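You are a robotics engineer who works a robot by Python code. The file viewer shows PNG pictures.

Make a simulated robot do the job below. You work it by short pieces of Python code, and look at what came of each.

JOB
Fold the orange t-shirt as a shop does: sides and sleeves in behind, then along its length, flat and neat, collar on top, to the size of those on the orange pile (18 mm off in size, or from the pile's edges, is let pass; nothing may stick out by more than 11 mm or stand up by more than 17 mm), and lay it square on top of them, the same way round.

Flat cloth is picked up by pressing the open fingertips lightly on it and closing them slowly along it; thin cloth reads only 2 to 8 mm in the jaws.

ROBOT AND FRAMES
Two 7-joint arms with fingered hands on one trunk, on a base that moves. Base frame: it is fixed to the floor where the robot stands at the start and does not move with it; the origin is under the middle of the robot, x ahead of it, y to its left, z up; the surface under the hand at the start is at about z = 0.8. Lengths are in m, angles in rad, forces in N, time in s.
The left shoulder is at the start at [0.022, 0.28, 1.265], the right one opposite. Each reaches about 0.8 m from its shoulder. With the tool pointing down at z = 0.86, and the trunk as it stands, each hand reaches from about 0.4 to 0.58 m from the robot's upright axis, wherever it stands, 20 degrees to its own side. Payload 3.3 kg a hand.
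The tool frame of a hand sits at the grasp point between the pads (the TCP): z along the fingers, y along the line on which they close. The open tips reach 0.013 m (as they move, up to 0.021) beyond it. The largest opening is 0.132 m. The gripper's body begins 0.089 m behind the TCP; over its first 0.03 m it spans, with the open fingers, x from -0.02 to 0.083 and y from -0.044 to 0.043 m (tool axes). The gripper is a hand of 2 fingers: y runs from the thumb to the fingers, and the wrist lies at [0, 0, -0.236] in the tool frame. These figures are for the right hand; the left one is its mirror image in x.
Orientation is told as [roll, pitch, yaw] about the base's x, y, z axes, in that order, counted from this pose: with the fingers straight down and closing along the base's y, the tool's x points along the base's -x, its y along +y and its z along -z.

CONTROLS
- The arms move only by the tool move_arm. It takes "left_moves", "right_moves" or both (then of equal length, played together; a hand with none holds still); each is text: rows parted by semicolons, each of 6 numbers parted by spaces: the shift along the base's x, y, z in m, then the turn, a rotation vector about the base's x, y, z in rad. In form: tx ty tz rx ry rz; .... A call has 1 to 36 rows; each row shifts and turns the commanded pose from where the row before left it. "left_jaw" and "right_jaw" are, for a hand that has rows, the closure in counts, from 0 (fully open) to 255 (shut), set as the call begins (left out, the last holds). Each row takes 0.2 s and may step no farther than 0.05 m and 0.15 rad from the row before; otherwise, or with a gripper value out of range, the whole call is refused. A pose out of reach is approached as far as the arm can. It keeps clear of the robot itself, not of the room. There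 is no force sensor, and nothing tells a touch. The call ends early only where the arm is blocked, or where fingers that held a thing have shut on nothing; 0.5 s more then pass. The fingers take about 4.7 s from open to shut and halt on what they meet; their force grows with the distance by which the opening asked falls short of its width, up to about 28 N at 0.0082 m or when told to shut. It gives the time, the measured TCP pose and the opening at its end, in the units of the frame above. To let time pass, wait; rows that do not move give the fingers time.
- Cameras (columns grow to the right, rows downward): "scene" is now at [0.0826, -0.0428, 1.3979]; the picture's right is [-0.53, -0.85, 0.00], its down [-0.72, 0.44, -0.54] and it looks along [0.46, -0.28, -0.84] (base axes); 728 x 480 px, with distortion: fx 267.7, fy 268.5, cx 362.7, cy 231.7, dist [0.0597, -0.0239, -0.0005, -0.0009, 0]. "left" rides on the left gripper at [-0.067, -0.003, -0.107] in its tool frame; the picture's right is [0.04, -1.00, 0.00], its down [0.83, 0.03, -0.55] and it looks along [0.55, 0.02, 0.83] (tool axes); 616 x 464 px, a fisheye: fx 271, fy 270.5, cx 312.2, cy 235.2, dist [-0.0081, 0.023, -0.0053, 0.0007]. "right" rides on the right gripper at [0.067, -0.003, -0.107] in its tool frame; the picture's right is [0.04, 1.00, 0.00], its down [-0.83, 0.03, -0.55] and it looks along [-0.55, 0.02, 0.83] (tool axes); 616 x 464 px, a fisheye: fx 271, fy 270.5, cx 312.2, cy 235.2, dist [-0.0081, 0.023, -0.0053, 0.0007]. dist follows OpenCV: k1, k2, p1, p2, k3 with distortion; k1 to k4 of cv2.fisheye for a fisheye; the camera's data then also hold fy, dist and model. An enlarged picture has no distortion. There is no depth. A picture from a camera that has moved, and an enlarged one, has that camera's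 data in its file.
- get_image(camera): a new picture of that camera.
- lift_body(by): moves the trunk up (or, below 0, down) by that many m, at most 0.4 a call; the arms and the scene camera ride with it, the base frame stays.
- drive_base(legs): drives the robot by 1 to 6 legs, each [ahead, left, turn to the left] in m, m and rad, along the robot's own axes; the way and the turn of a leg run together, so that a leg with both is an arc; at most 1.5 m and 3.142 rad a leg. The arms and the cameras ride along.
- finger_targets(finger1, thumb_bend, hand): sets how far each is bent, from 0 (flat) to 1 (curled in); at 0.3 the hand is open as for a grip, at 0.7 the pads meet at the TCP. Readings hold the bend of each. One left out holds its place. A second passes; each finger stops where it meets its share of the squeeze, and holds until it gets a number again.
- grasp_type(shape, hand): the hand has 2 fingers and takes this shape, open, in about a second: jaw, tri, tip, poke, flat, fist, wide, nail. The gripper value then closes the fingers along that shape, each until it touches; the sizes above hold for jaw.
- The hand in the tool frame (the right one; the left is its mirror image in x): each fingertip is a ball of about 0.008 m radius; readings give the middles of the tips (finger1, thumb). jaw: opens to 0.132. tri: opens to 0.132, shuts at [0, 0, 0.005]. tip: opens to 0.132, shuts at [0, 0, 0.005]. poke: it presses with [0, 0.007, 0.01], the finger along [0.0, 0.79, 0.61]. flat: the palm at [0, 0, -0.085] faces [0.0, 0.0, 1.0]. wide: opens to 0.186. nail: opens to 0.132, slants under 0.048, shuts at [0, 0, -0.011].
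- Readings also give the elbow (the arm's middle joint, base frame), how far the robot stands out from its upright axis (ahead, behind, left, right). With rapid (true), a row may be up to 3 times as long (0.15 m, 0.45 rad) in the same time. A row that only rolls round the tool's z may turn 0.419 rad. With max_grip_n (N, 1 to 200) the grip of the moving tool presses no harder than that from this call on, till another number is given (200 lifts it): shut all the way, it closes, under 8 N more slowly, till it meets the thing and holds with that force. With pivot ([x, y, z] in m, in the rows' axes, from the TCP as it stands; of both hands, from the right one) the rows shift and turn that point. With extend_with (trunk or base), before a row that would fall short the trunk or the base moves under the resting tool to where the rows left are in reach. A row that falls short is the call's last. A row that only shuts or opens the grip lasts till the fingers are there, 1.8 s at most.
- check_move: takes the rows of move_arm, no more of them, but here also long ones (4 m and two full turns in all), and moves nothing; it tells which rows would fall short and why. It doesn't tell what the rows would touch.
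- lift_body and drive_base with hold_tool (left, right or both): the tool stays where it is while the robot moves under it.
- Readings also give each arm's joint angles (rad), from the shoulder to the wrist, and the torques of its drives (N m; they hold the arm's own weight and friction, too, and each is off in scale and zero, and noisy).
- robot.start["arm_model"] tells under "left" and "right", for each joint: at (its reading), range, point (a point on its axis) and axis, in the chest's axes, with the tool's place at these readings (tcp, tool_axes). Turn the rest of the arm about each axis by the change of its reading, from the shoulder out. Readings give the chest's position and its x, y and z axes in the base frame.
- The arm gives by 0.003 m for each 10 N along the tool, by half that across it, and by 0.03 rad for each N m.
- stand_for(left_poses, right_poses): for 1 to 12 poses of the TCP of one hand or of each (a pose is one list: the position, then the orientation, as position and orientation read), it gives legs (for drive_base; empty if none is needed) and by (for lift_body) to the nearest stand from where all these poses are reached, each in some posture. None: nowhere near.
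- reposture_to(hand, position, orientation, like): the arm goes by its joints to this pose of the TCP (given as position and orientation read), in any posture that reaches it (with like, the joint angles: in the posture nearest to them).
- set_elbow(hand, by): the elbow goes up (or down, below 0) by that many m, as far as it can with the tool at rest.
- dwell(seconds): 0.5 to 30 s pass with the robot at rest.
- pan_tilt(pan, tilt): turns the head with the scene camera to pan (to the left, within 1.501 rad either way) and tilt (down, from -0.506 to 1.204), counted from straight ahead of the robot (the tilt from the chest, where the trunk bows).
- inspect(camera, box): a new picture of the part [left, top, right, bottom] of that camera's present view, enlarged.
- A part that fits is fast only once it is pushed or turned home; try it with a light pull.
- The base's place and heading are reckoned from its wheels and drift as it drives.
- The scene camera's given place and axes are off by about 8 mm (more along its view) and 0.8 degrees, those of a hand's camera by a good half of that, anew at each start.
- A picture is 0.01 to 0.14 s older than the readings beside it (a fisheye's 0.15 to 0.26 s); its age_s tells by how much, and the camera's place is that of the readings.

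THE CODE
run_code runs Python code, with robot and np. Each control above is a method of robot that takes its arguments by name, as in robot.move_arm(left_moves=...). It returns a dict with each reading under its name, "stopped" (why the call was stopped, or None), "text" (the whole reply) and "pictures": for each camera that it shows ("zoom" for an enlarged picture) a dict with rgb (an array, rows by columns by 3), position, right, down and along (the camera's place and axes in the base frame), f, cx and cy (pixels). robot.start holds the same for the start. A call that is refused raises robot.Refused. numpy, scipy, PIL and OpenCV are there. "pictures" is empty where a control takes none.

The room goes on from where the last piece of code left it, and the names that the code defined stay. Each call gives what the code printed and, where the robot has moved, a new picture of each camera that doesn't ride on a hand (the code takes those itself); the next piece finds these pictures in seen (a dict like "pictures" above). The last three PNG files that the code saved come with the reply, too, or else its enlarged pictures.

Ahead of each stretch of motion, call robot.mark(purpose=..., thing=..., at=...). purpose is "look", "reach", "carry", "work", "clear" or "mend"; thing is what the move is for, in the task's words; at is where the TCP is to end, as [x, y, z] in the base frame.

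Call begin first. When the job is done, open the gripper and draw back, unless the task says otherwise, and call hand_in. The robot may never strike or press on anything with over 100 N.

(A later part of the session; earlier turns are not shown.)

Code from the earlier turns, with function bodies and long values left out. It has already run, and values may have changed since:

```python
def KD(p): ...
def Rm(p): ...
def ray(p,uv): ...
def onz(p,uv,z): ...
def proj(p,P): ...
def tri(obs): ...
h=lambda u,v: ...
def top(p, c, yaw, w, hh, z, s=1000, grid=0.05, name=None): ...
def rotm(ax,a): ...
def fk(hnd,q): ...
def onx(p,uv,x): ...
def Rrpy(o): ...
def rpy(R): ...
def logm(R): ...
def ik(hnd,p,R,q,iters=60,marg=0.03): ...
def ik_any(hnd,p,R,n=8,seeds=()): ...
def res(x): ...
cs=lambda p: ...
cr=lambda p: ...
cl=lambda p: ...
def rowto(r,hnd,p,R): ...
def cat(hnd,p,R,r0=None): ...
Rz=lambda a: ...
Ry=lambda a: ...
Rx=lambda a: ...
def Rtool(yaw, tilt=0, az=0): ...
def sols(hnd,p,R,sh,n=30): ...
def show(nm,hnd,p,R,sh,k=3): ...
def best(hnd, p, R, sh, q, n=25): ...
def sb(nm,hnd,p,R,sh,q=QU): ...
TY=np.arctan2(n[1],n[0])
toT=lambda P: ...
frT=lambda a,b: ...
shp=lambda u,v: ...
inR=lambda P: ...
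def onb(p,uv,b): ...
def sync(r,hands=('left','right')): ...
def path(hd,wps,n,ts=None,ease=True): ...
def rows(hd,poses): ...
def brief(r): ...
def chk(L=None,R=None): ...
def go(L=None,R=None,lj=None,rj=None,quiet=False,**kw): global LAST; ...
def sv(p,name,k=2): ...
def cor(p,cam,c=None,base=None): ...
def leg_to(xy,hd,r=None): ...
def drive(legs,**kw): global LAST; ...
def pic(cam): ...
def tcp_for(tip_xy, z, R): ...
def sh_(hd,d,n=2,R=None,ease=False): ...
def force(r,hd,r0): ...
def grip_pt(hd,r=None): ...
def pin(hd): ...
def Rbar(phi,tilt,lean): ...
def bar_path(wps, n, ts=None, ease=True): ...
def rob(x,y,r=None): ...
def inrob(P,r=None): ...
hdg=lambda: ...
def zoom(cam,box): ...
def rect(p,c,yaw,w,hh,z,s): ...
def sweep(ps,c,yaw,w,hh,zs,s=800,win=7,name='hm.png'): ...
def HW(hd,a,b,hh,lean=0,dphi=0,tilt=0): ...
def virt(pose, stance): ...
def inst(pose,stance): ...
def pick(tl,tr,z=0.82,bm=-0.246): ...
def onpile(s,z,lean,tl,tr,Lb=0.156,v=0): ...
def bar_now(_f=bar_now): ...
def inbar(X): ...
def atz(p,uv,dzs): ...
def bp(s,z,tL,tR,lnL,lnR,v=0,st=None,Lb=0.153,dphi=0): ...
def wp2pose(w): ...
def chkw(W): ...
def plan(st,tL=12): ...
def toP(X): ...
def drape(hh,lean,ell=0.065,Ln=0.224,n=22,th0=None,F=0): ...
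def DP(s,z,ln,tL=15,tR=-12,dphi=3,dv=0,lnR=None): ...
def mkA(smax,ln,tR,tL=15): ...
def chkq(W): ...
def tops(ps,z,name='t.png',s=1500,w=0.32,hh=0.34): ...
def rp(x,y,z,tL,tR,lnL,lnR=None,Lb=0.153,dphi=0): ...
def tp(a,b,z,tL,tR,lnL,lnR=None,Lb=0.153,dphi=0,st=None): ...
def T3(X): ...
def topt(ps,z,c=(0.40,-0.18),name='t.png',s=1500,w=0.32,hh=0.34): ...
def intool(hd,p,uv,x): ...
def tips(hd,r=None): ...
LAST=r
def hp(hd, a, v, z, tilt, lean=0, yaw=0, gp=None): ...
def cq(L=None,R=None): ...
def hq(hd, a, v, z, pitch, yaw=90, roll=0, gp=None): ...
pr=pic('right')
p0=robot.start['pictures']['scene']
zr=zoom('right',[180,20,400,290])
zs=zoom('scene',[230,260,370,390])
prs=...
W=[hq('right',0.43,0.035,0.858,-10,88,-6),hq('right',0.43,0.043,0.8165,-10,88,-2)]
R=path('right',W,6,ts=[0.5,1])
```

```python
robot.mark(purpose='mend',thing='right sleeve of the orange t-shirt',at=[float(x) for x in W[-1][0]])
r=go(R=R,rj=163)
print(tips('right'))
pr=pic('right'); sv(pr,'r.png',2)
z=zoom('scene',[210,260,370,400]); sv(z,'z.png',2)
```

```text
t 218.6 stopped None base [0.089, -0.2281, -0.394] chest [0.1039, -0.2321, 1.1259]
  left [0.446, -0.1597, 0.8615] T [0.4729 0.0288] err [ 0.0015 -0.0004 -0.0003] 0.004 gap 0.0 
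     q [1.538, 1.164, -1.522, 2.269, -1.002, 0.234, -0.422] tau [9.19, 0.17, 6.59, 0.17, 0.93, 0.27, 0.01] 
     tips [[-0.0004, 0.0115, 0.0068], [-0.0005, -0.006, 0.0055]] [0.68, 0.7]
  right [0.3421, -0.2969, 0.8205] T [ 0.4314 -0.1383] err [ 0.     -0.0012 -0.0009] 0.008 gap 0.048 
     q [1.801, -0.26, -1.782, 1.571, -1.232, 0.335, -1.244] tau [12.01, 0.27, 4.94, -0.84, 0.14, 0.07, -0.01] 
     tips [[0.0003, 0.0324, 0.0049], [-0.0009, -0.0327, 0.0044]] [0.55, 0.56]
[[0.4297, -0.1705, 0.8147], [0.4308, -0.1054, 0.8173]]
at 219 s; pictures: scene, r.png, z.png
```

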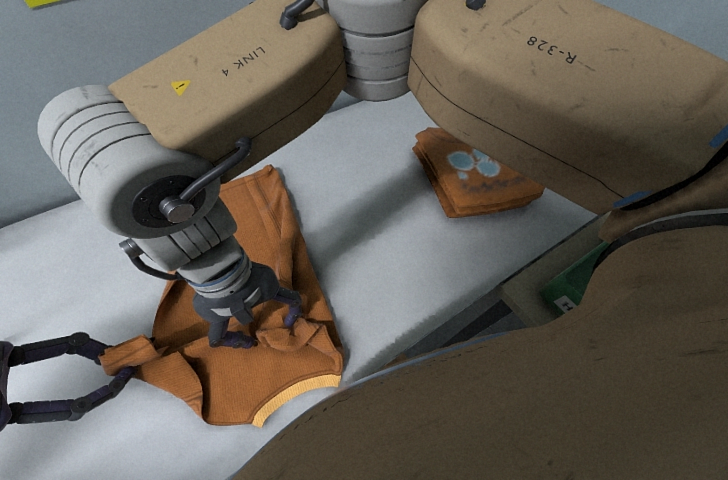

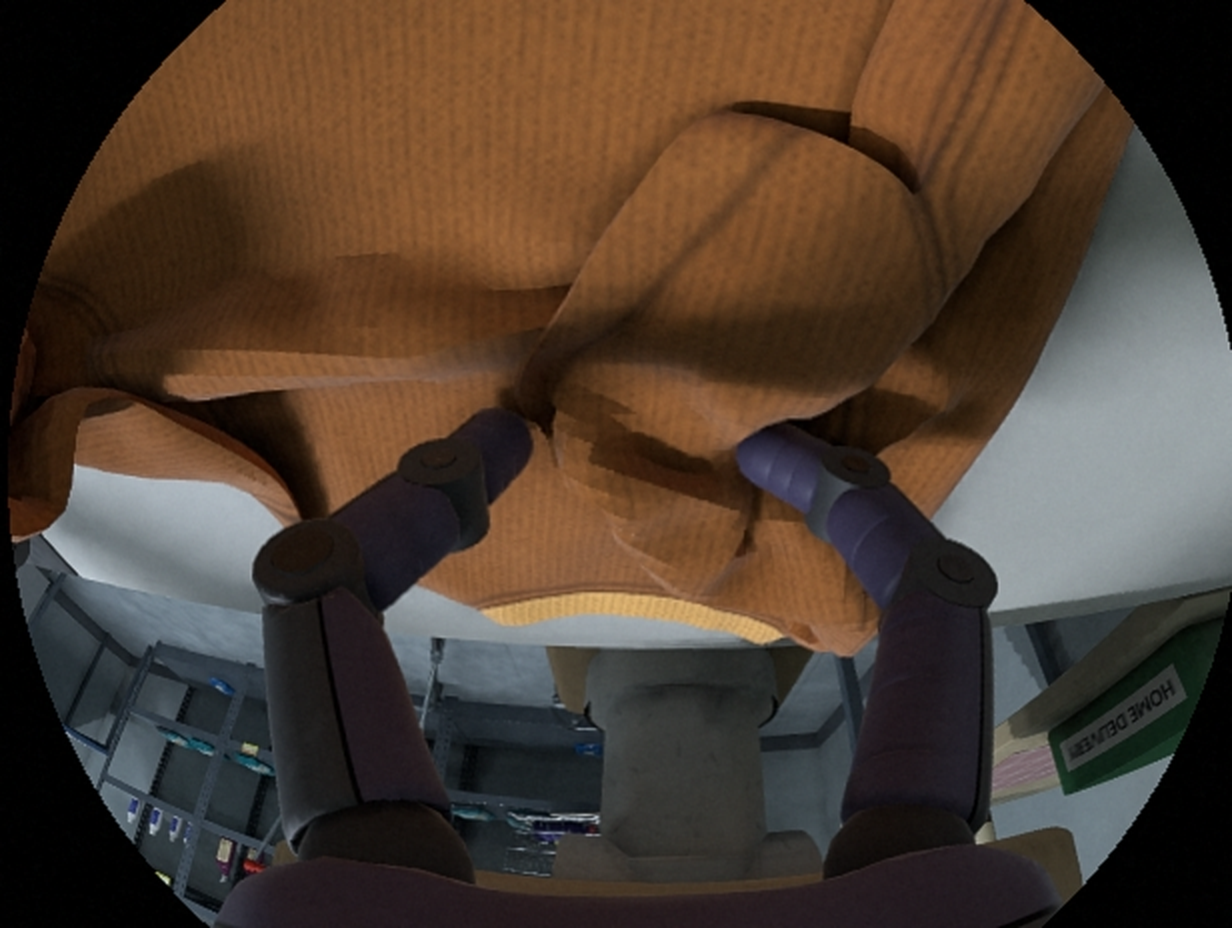

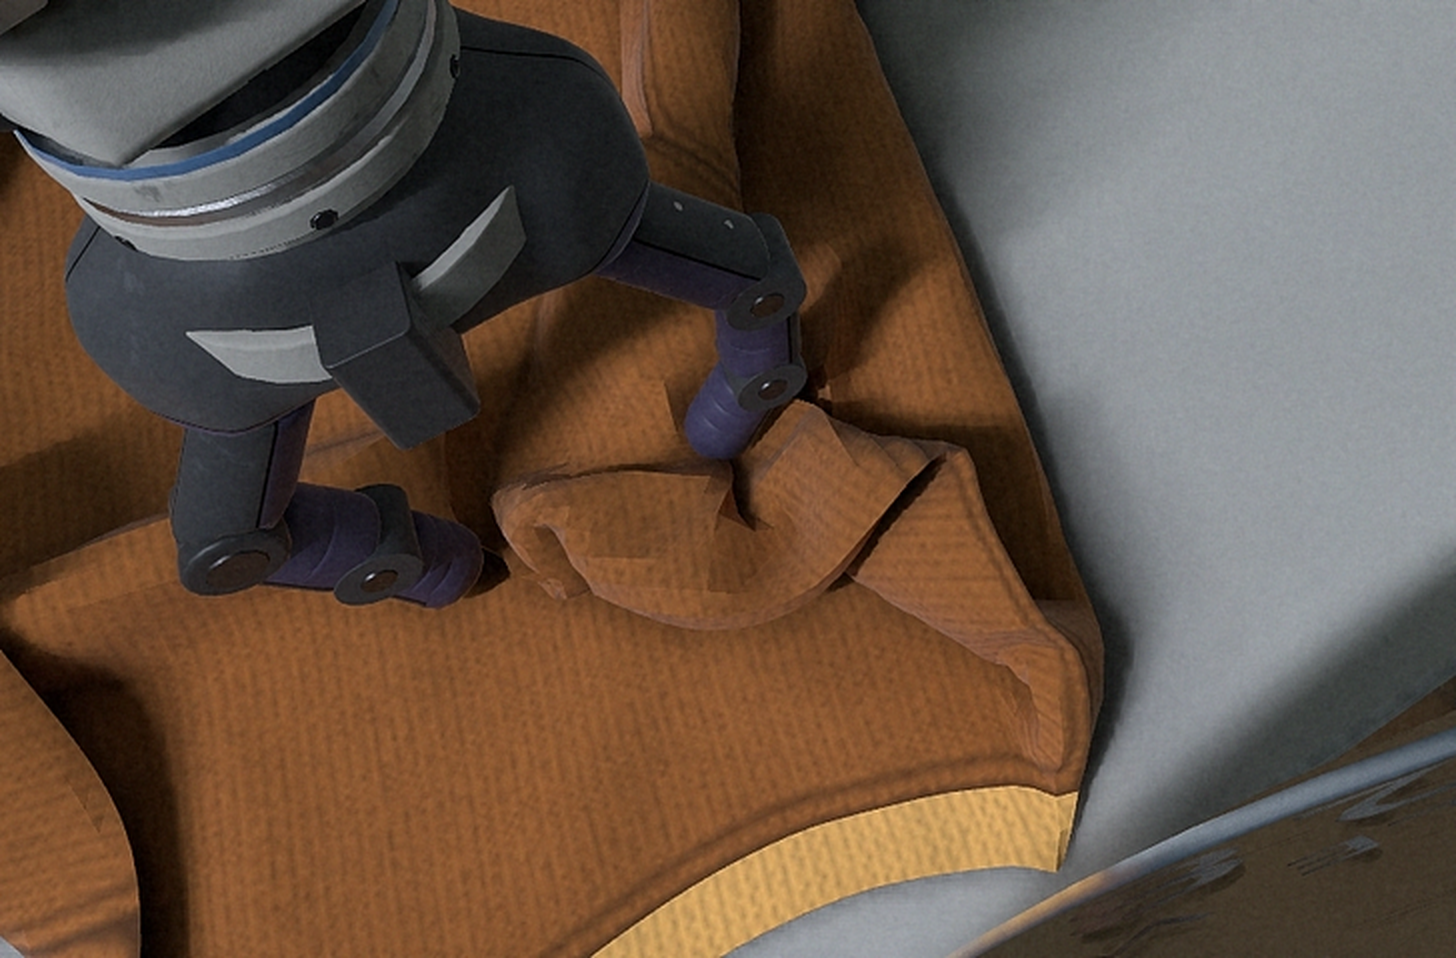

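```python
R=path('right',[hq('right',0.43,0.044,0.8195,-10,88,0),hq('right',0.43,0.046,0.819,-10,88,0)],7,ts=[0.3,1])
r=go(R=R,rj=255,quiet=True)
print(r['right_finger_gap'],tips('right'))
R=path('right',[hq('right',0.437,0.035,0.855,-10,88,0),hq('right',0.447,0.0,0.905,-10,88,0)],6)
L=path('left',[hp('left',0.468,0.21,0.855,36)],6)
r=go(L=L,R=R)
pr=pic('right'); sv(pr,'r.png',2)
z=zoom('scene',[170,220,400,440]); sv(z,'z.png',2)
pl=pic('left'); sv(pl,'l.png',2)
```

```text
0.0 [[0.4303, -0.1461, 0.8171], [0.4312, -0.1261, 0.8174]]
t 222.5 stopped None base [0.089, -0.2281, -0.394] chest [0.1036, -0.2324, 1.1274]
  left [0.4478, -0.1551, 0.8596] T [0.4727 0.0337] err [ 0.0013 -0.0004 -0.0002] 0.005 gap 0.0 
     q [1.529, 1.18, -1.529, 2.26, -1.0, 0.241, -0.45] tau [9.3, -0.01, 6.55, 0.38, 0.89, 0.23, 0.07] 
     tips [[-0.0004, 0.0115, 0.0068], [-0.0005, -0.006, 0.0055]] [0.68, 0.7]
  right [0.3416, -0.3425, 0.9091] T [ 0.4488 -0.1804] err [ 0.0007 -0.0007 -0.0008] 0.005 gap 0.0 
     q [2.084, -0.119, -1.756, 1.703, -1.21, 0.585, -1.223] tau [11.48, 2.35, 4.26, -2.08, 0.01, 0.13, 0.0] 
     tips [[-0.0002, 0.0096, 0.0068], [0.0001, -0.0069, 0.0061]] [0.68, 0.7]
at 223 s; pictures: scene, r.png, z.png, l.png
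```

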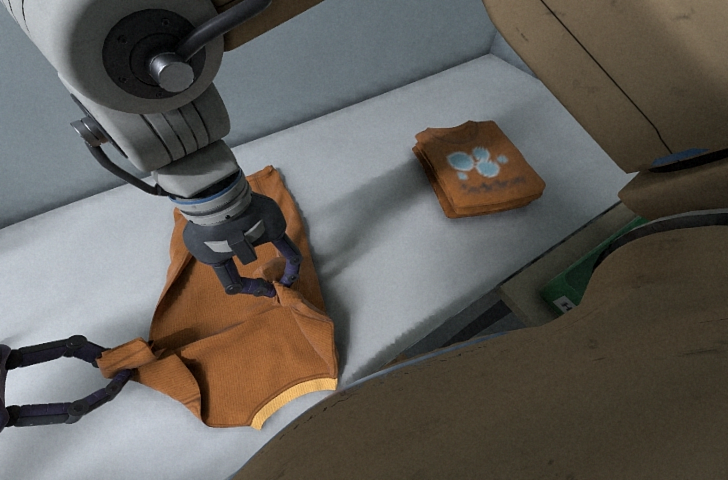

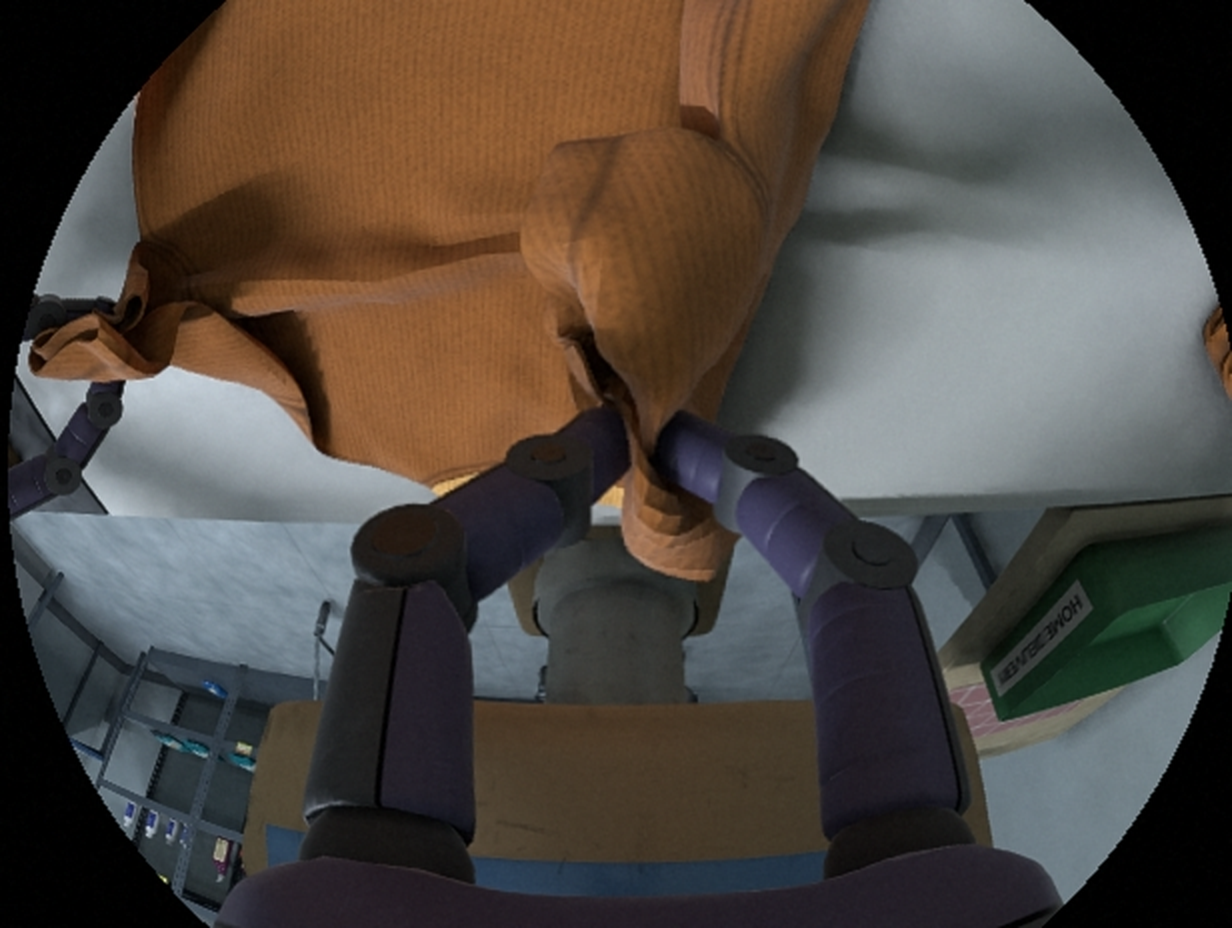

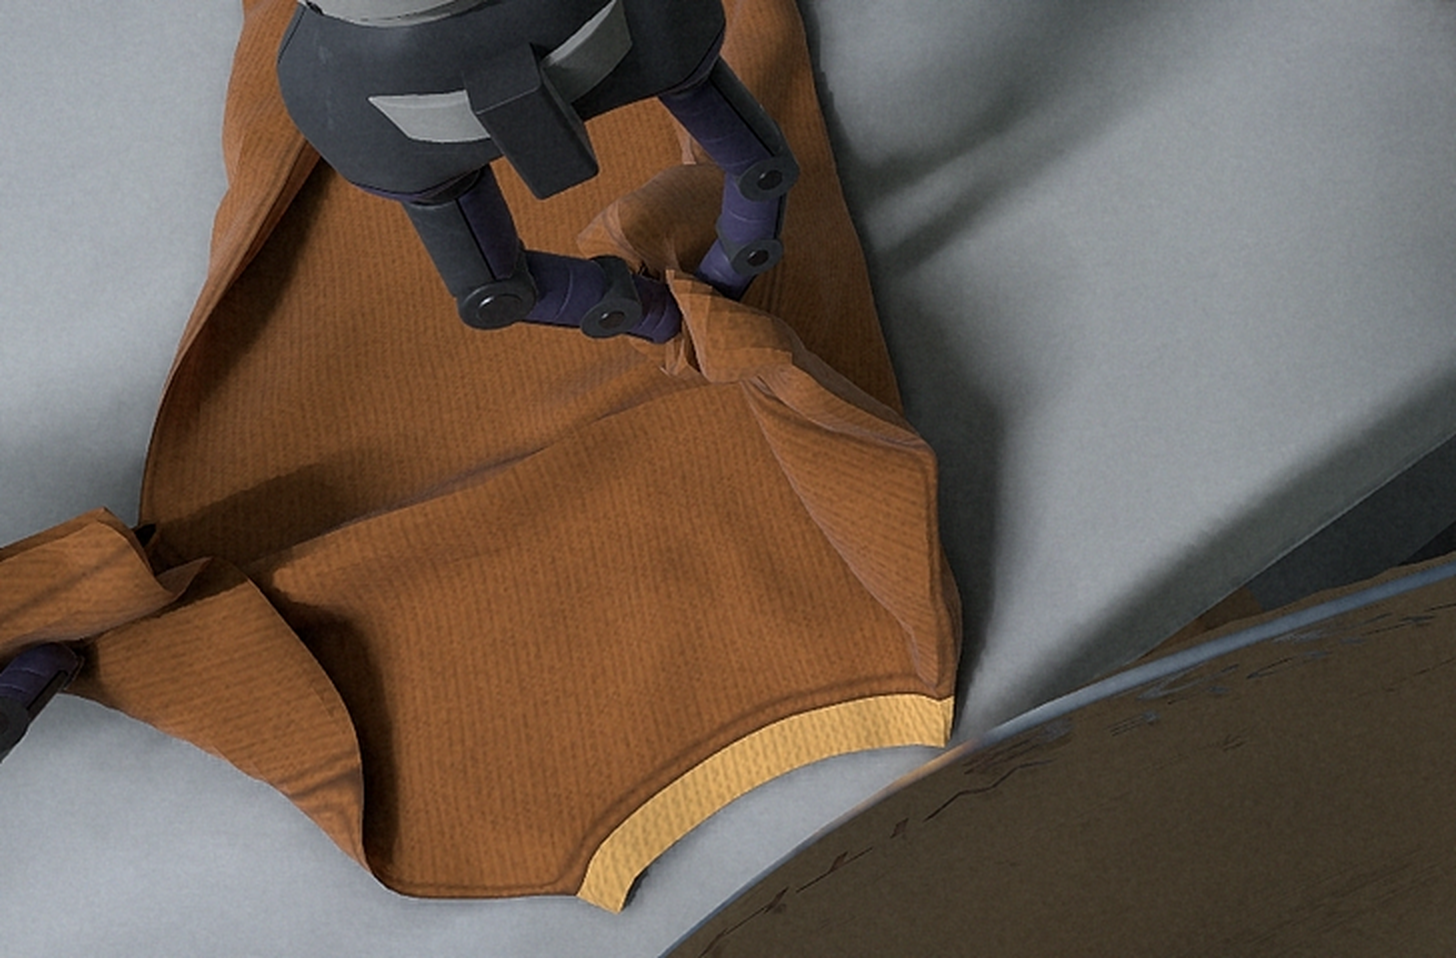

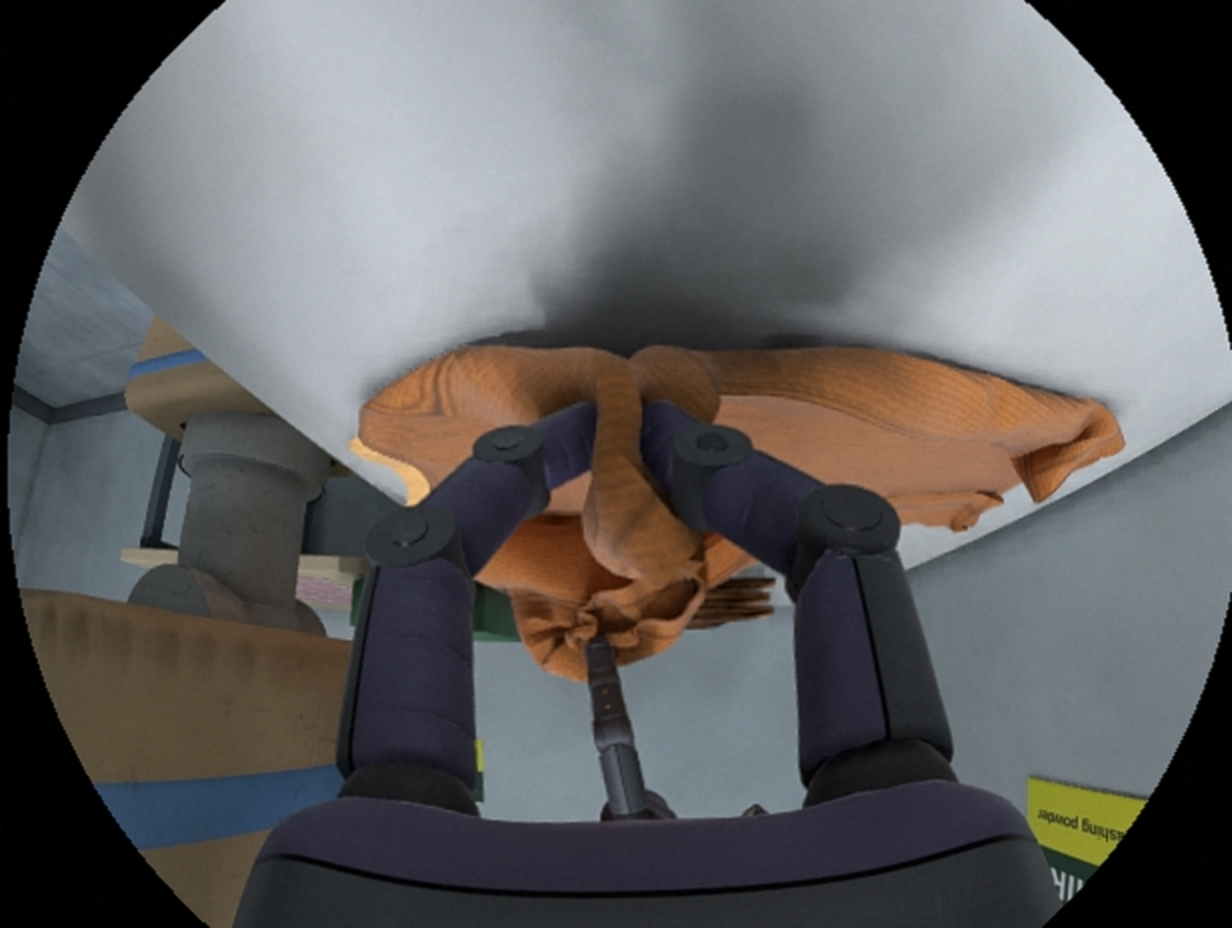

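```python
W=[hq('right',0.44,-0.07,0.895,-10,88,0),hq('right',0.428,-0.15,0.85,-10,88,-10)]
R=path('right',W,9)
print(cq(R=R))
robot.mark(purpose='mend',thing='right sleeve of the orange t-shirt',at=[float(x) for x in W[-1][0]])
r=go(R=R)
pr=pic('right'); sv(pr,'r.png',2)
z=zoom('scene',[140,150,450,450]); sv(z,'z.png',2)
top(z,frT(0.55,-0.18),TY,0.5,0.54,0.808,s=2000,grid=0.05,name='t.png')
```

```text
every row is in reach
t 225.3 stopped None base [0.089, -0.2281, -0.394] chest [0.1032, -0.2333, 1.1273]
  left [0.4477, -0.1552, 0.8596] T [0.4726 0.0336] err [ 0.0012 -0.0005 -0.0002] 0.002 gap 0.0 
     q [1.529, 1.182, -1.529, 2.258, -0.998, 0.241, -0.452] tau [9.72, -0.79, 6.62, 0.49, 0.83, 0.25, 0.05] 
     tips [[-0.0004, 0.0115, 0.0068], [-0.0005, -0.006, 0.0055]] [0.68, 0.7]
  right [0.264, -0.4745, 0.8544] T [ 0.4295 -0.3323] err [ 0.     -0.0015 -0.0004] 0.007 gap 0.0 
     q [1.918, 0.559, -1.829, 2.304, -1.129, 0.264, -1.344] tau [11.38, -1.48, 4.46, -0.53, 0.13, 0.16, 0.04] 
     tips [[-0.0002, 0.0096, 0.0068], [0.0001, -0.0069, 0.0061]] [0.68, 0.7]
at 225 s; pictures: scene, r.png, z.png, t.png
```

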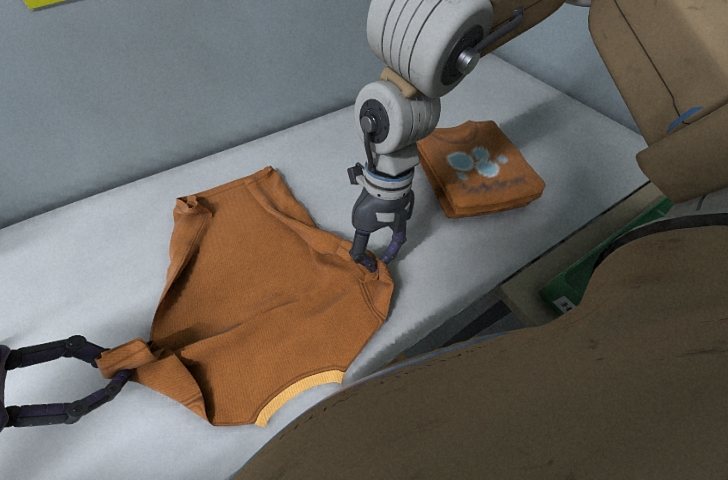

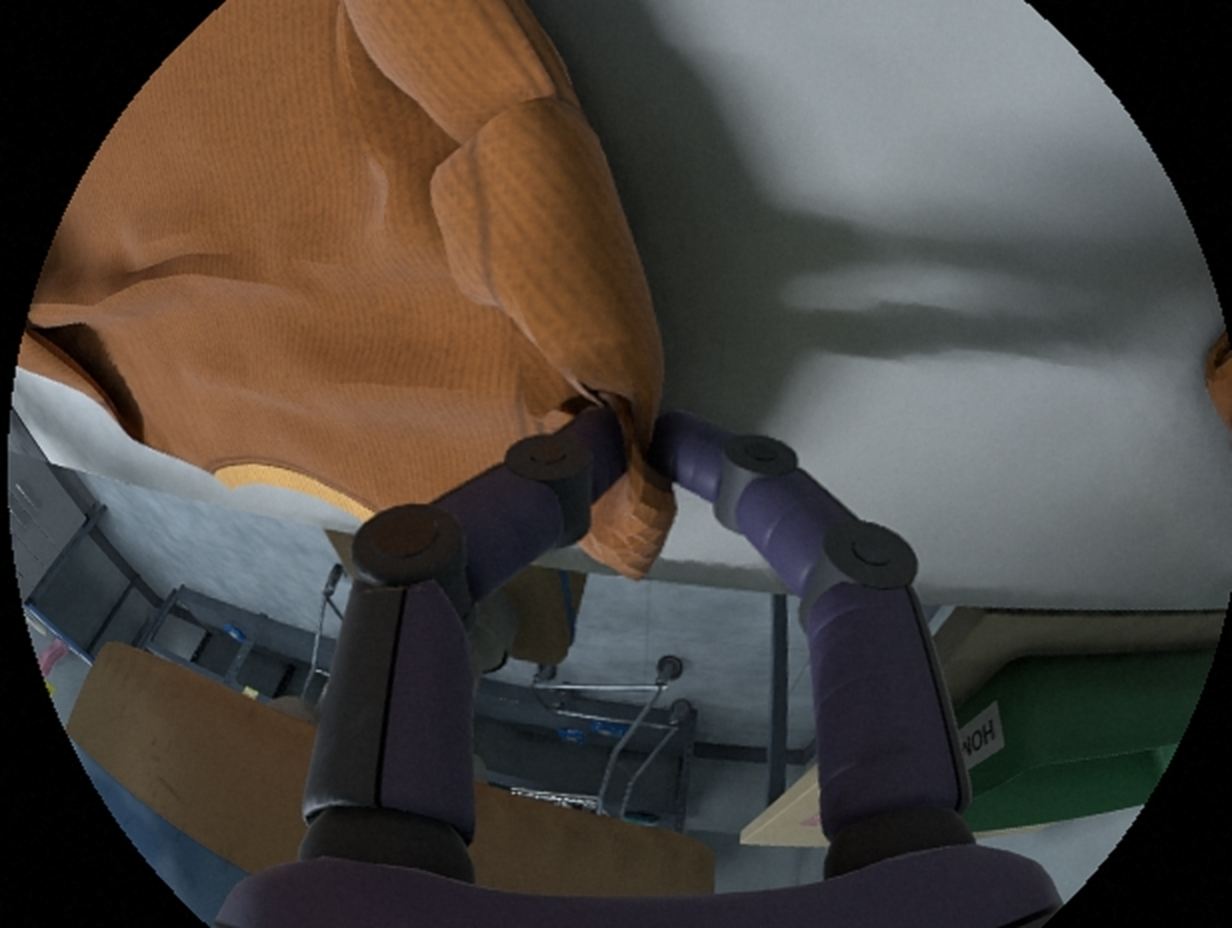

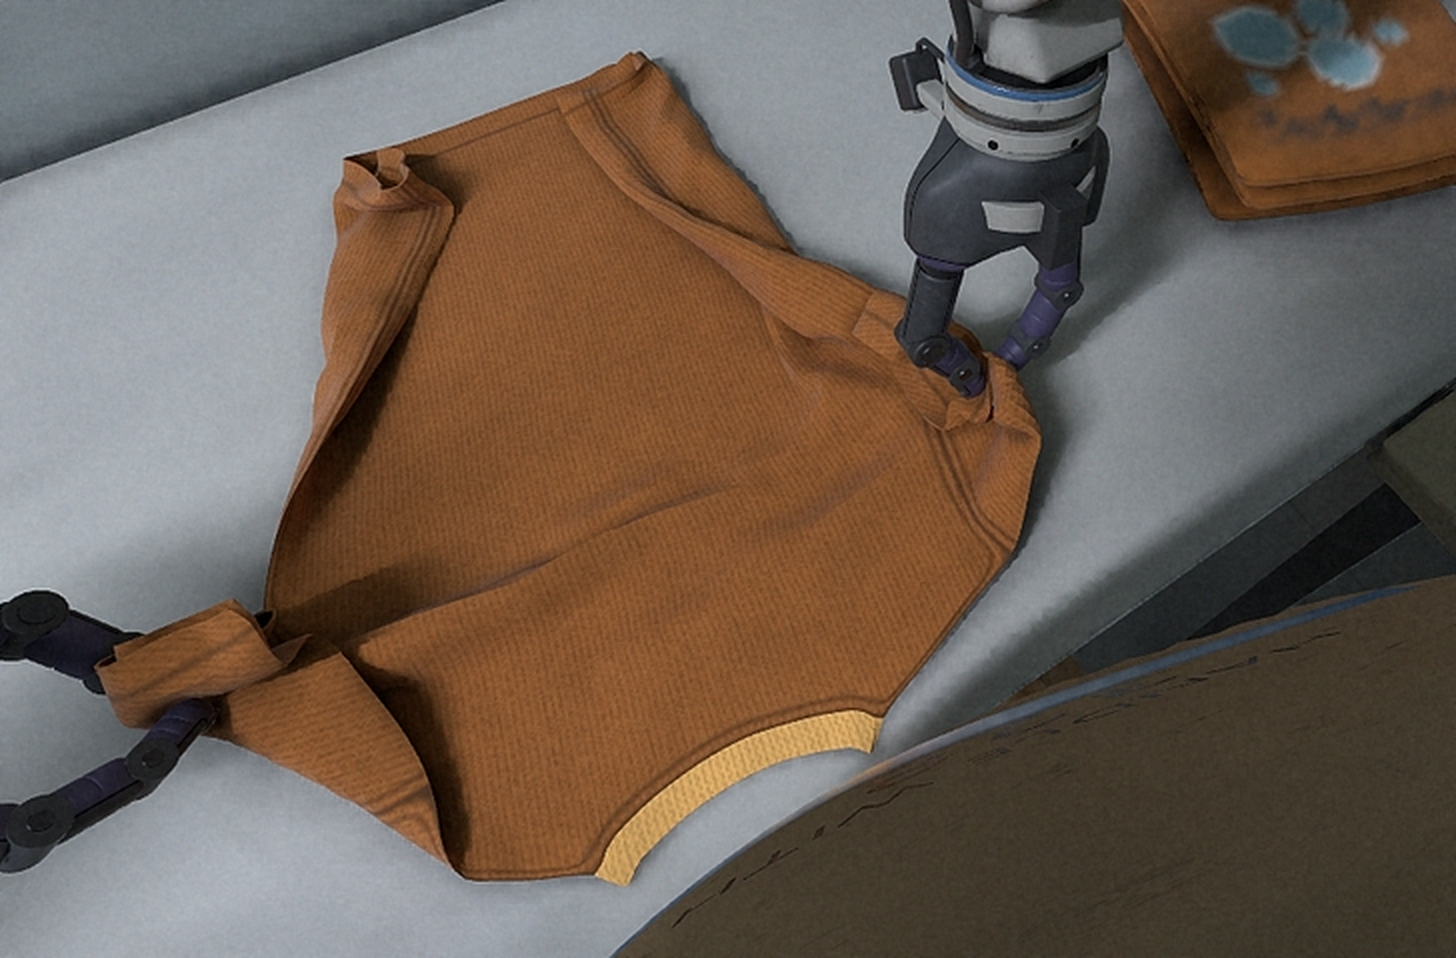

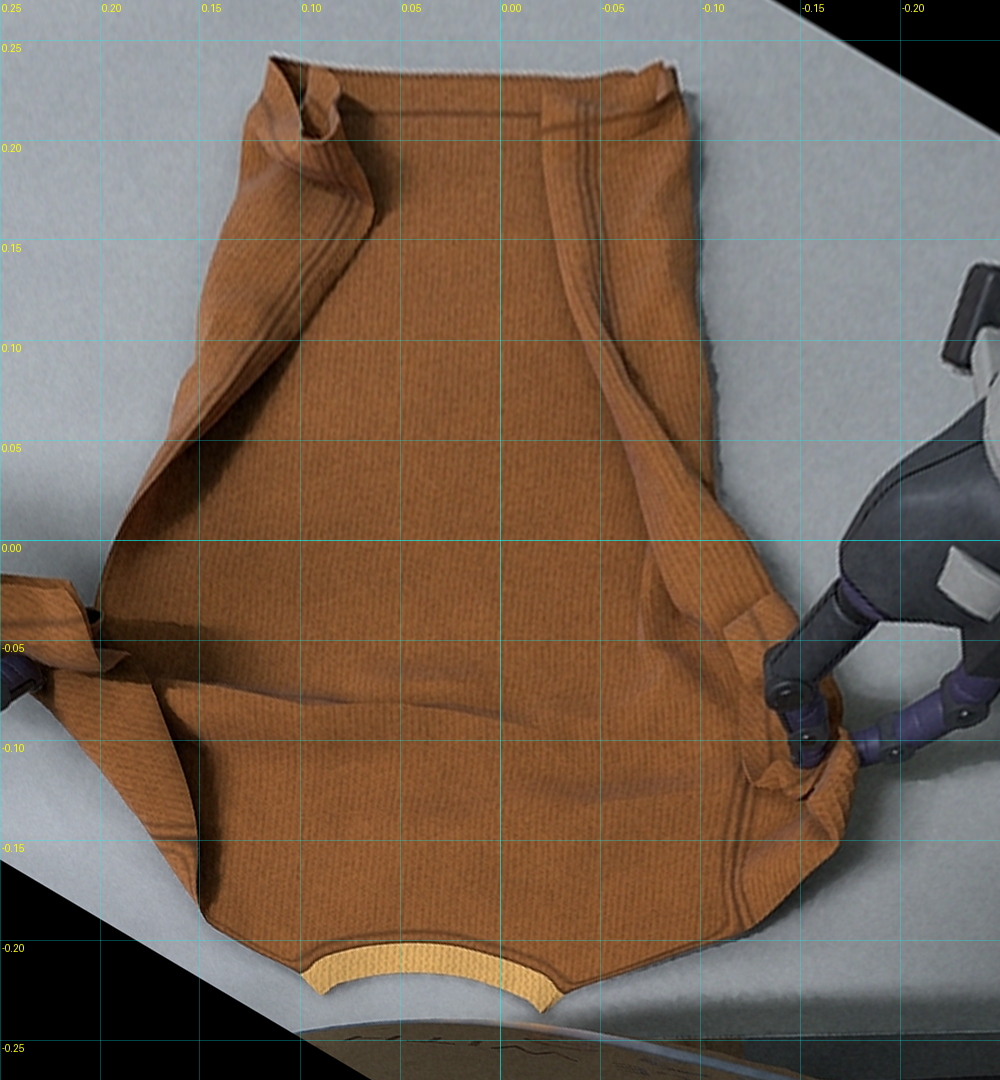

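```python
W=[hq('right',0.43,-0.08,0.858,-10,88,-14),hq('right',0.433,0.012,0.848,-10,88,-14)]
R=path('right',W,10)
print(cq(R=R))
robot.mark(purpose='work',thing='right side and sleeve of the orange t-shirt',at=[float(x) for x in W[-1][0]])
r=go(R=R)
pr=pic('right'); sv(pr,'r.png',2)
z=zoom('scene',[140,150,450,450]); sv(z,'z.png',2)
top(z,frT(0.55,-0.18),TY,0.5,0.54,0.808,s=2000,grid=0.05,name='t.png')
```

```text
every row is in reach
t 227.7 stopped None base [0.089, -0.2282, -0.394] chest [0.1037, -0.2324, 1.1274]
  left [0.4478, -0.155, 0.8596] T [0.4727 0.0338] err [ 0.0013 -0.0003 -0.0002] 0.004 gap 0.0 
     q [1.529, 1.18, -1.529, 2.26, -1.0, 0.239, -0.449] tau [9.65, -0.93, 6.61, 0.49, 0.88, 0.27, 0.1] 
     tips [[-0.0004, 0.0115, 0.0068], [-0.0005, -0.006, 0.0055]] [0.68, 0.7]
  right [0.3329, -0.3273, 0.8522] T [ 0.4349 -0.1698] err [ 0.0007 -0.001  -0.0006] 0.007 gap 0.0 
     q [1.845, 0.068, -1.749, 1.934, -1.052, 0.237, -1.194] tau [12.42, 1.11, 5.27, -0.27, 0.47, -0.08, 0.05] 
     tips [[-0.0002, 0.0096, 0.0068], [0.0001, -0.0069, 0.0061]] [0.68, 0.7]
at 228 s; pictures: scene, r.png, z.png, t.png
```

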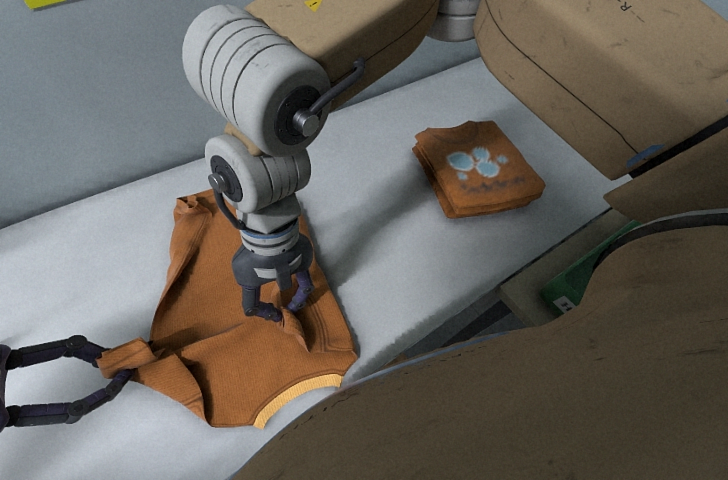

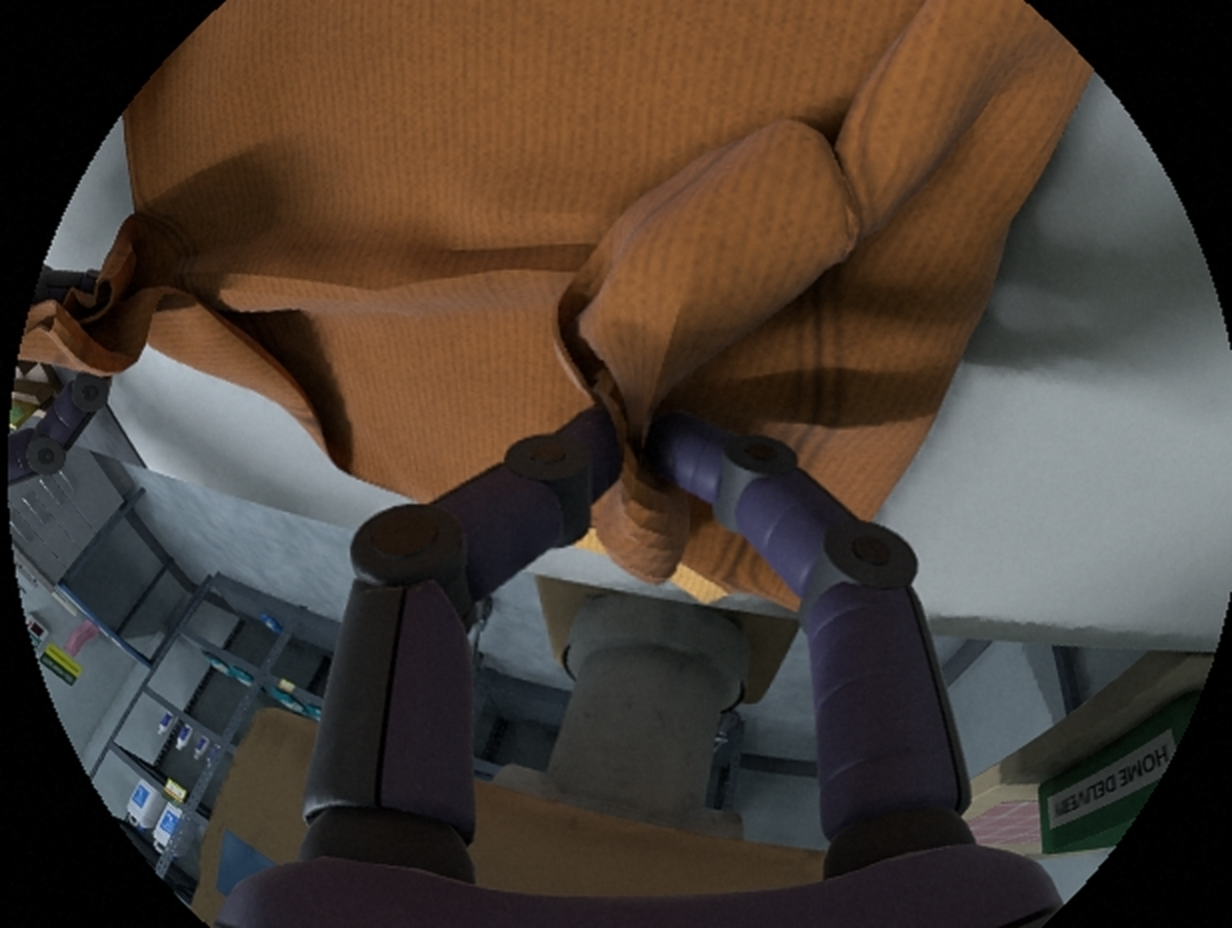

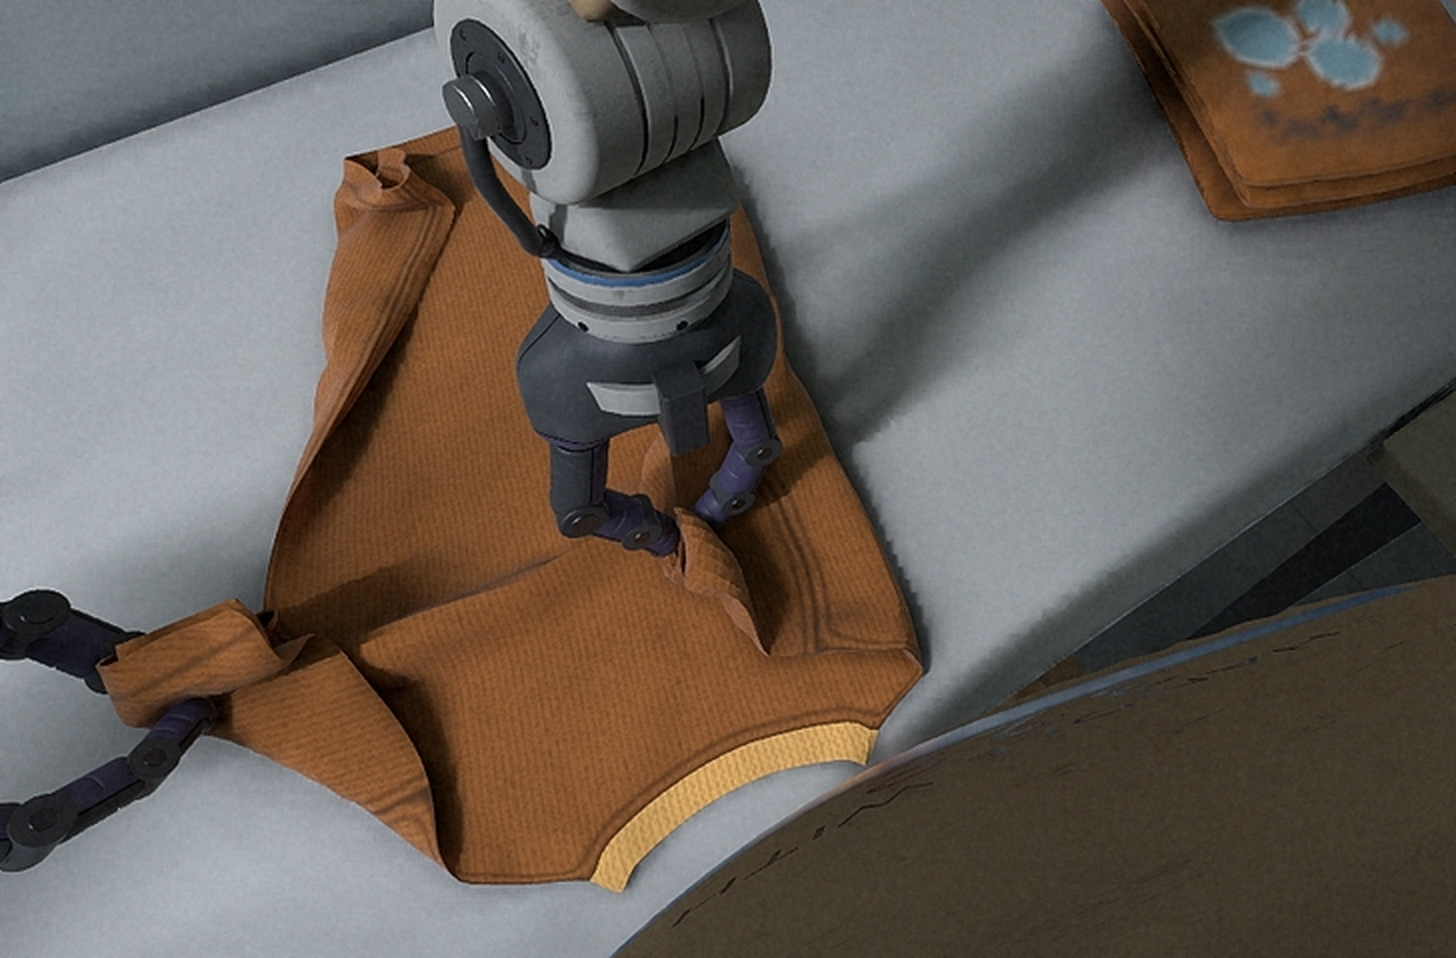

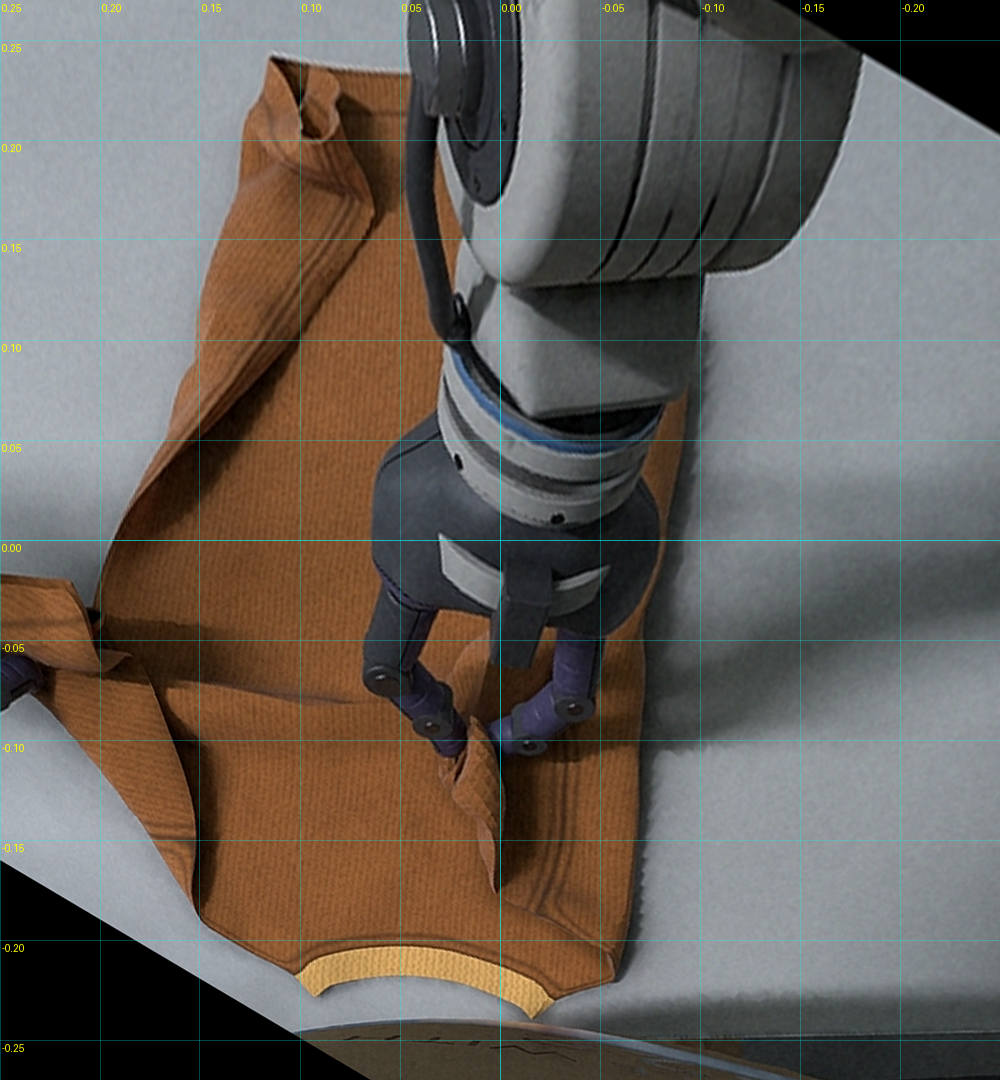

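```python
W=[hq('right',0.434,0.034,0.832,-10,88,-7),hq('right',0.435,0.041,0.8135,-10,88,0)]
R=path('right',W,5)
r0=LAST
r=go(R=R,quiet=True);print(tips('right'),force(r,'right',r0))
W=[hq('right',0.435,0.041+0.024,0.8128,-10,88,0)]
R=path('right',W,9,ease=False)
r=go(R=R,rj=163,quiet=True);print(tips('right'),force(r,'right',r0))
pr=pic('right'); sv(pr,'r.png',2)
z=zoom('scene',[200,260,370,410]); sv(z,'z.png',2)
```

```text
[[0.4348, -0.1497, 0.8137], [0.4358, -0.1332, 0.8142]] [-0.9422  0.7306  6.5001]
[[0.4341, -0.1751, 0.8123], [0.4374, -0.1068, 0.8139]] [-0.1712  2.707   3.1789]
at 232 s; pictures: scene, r.png, z.png
```

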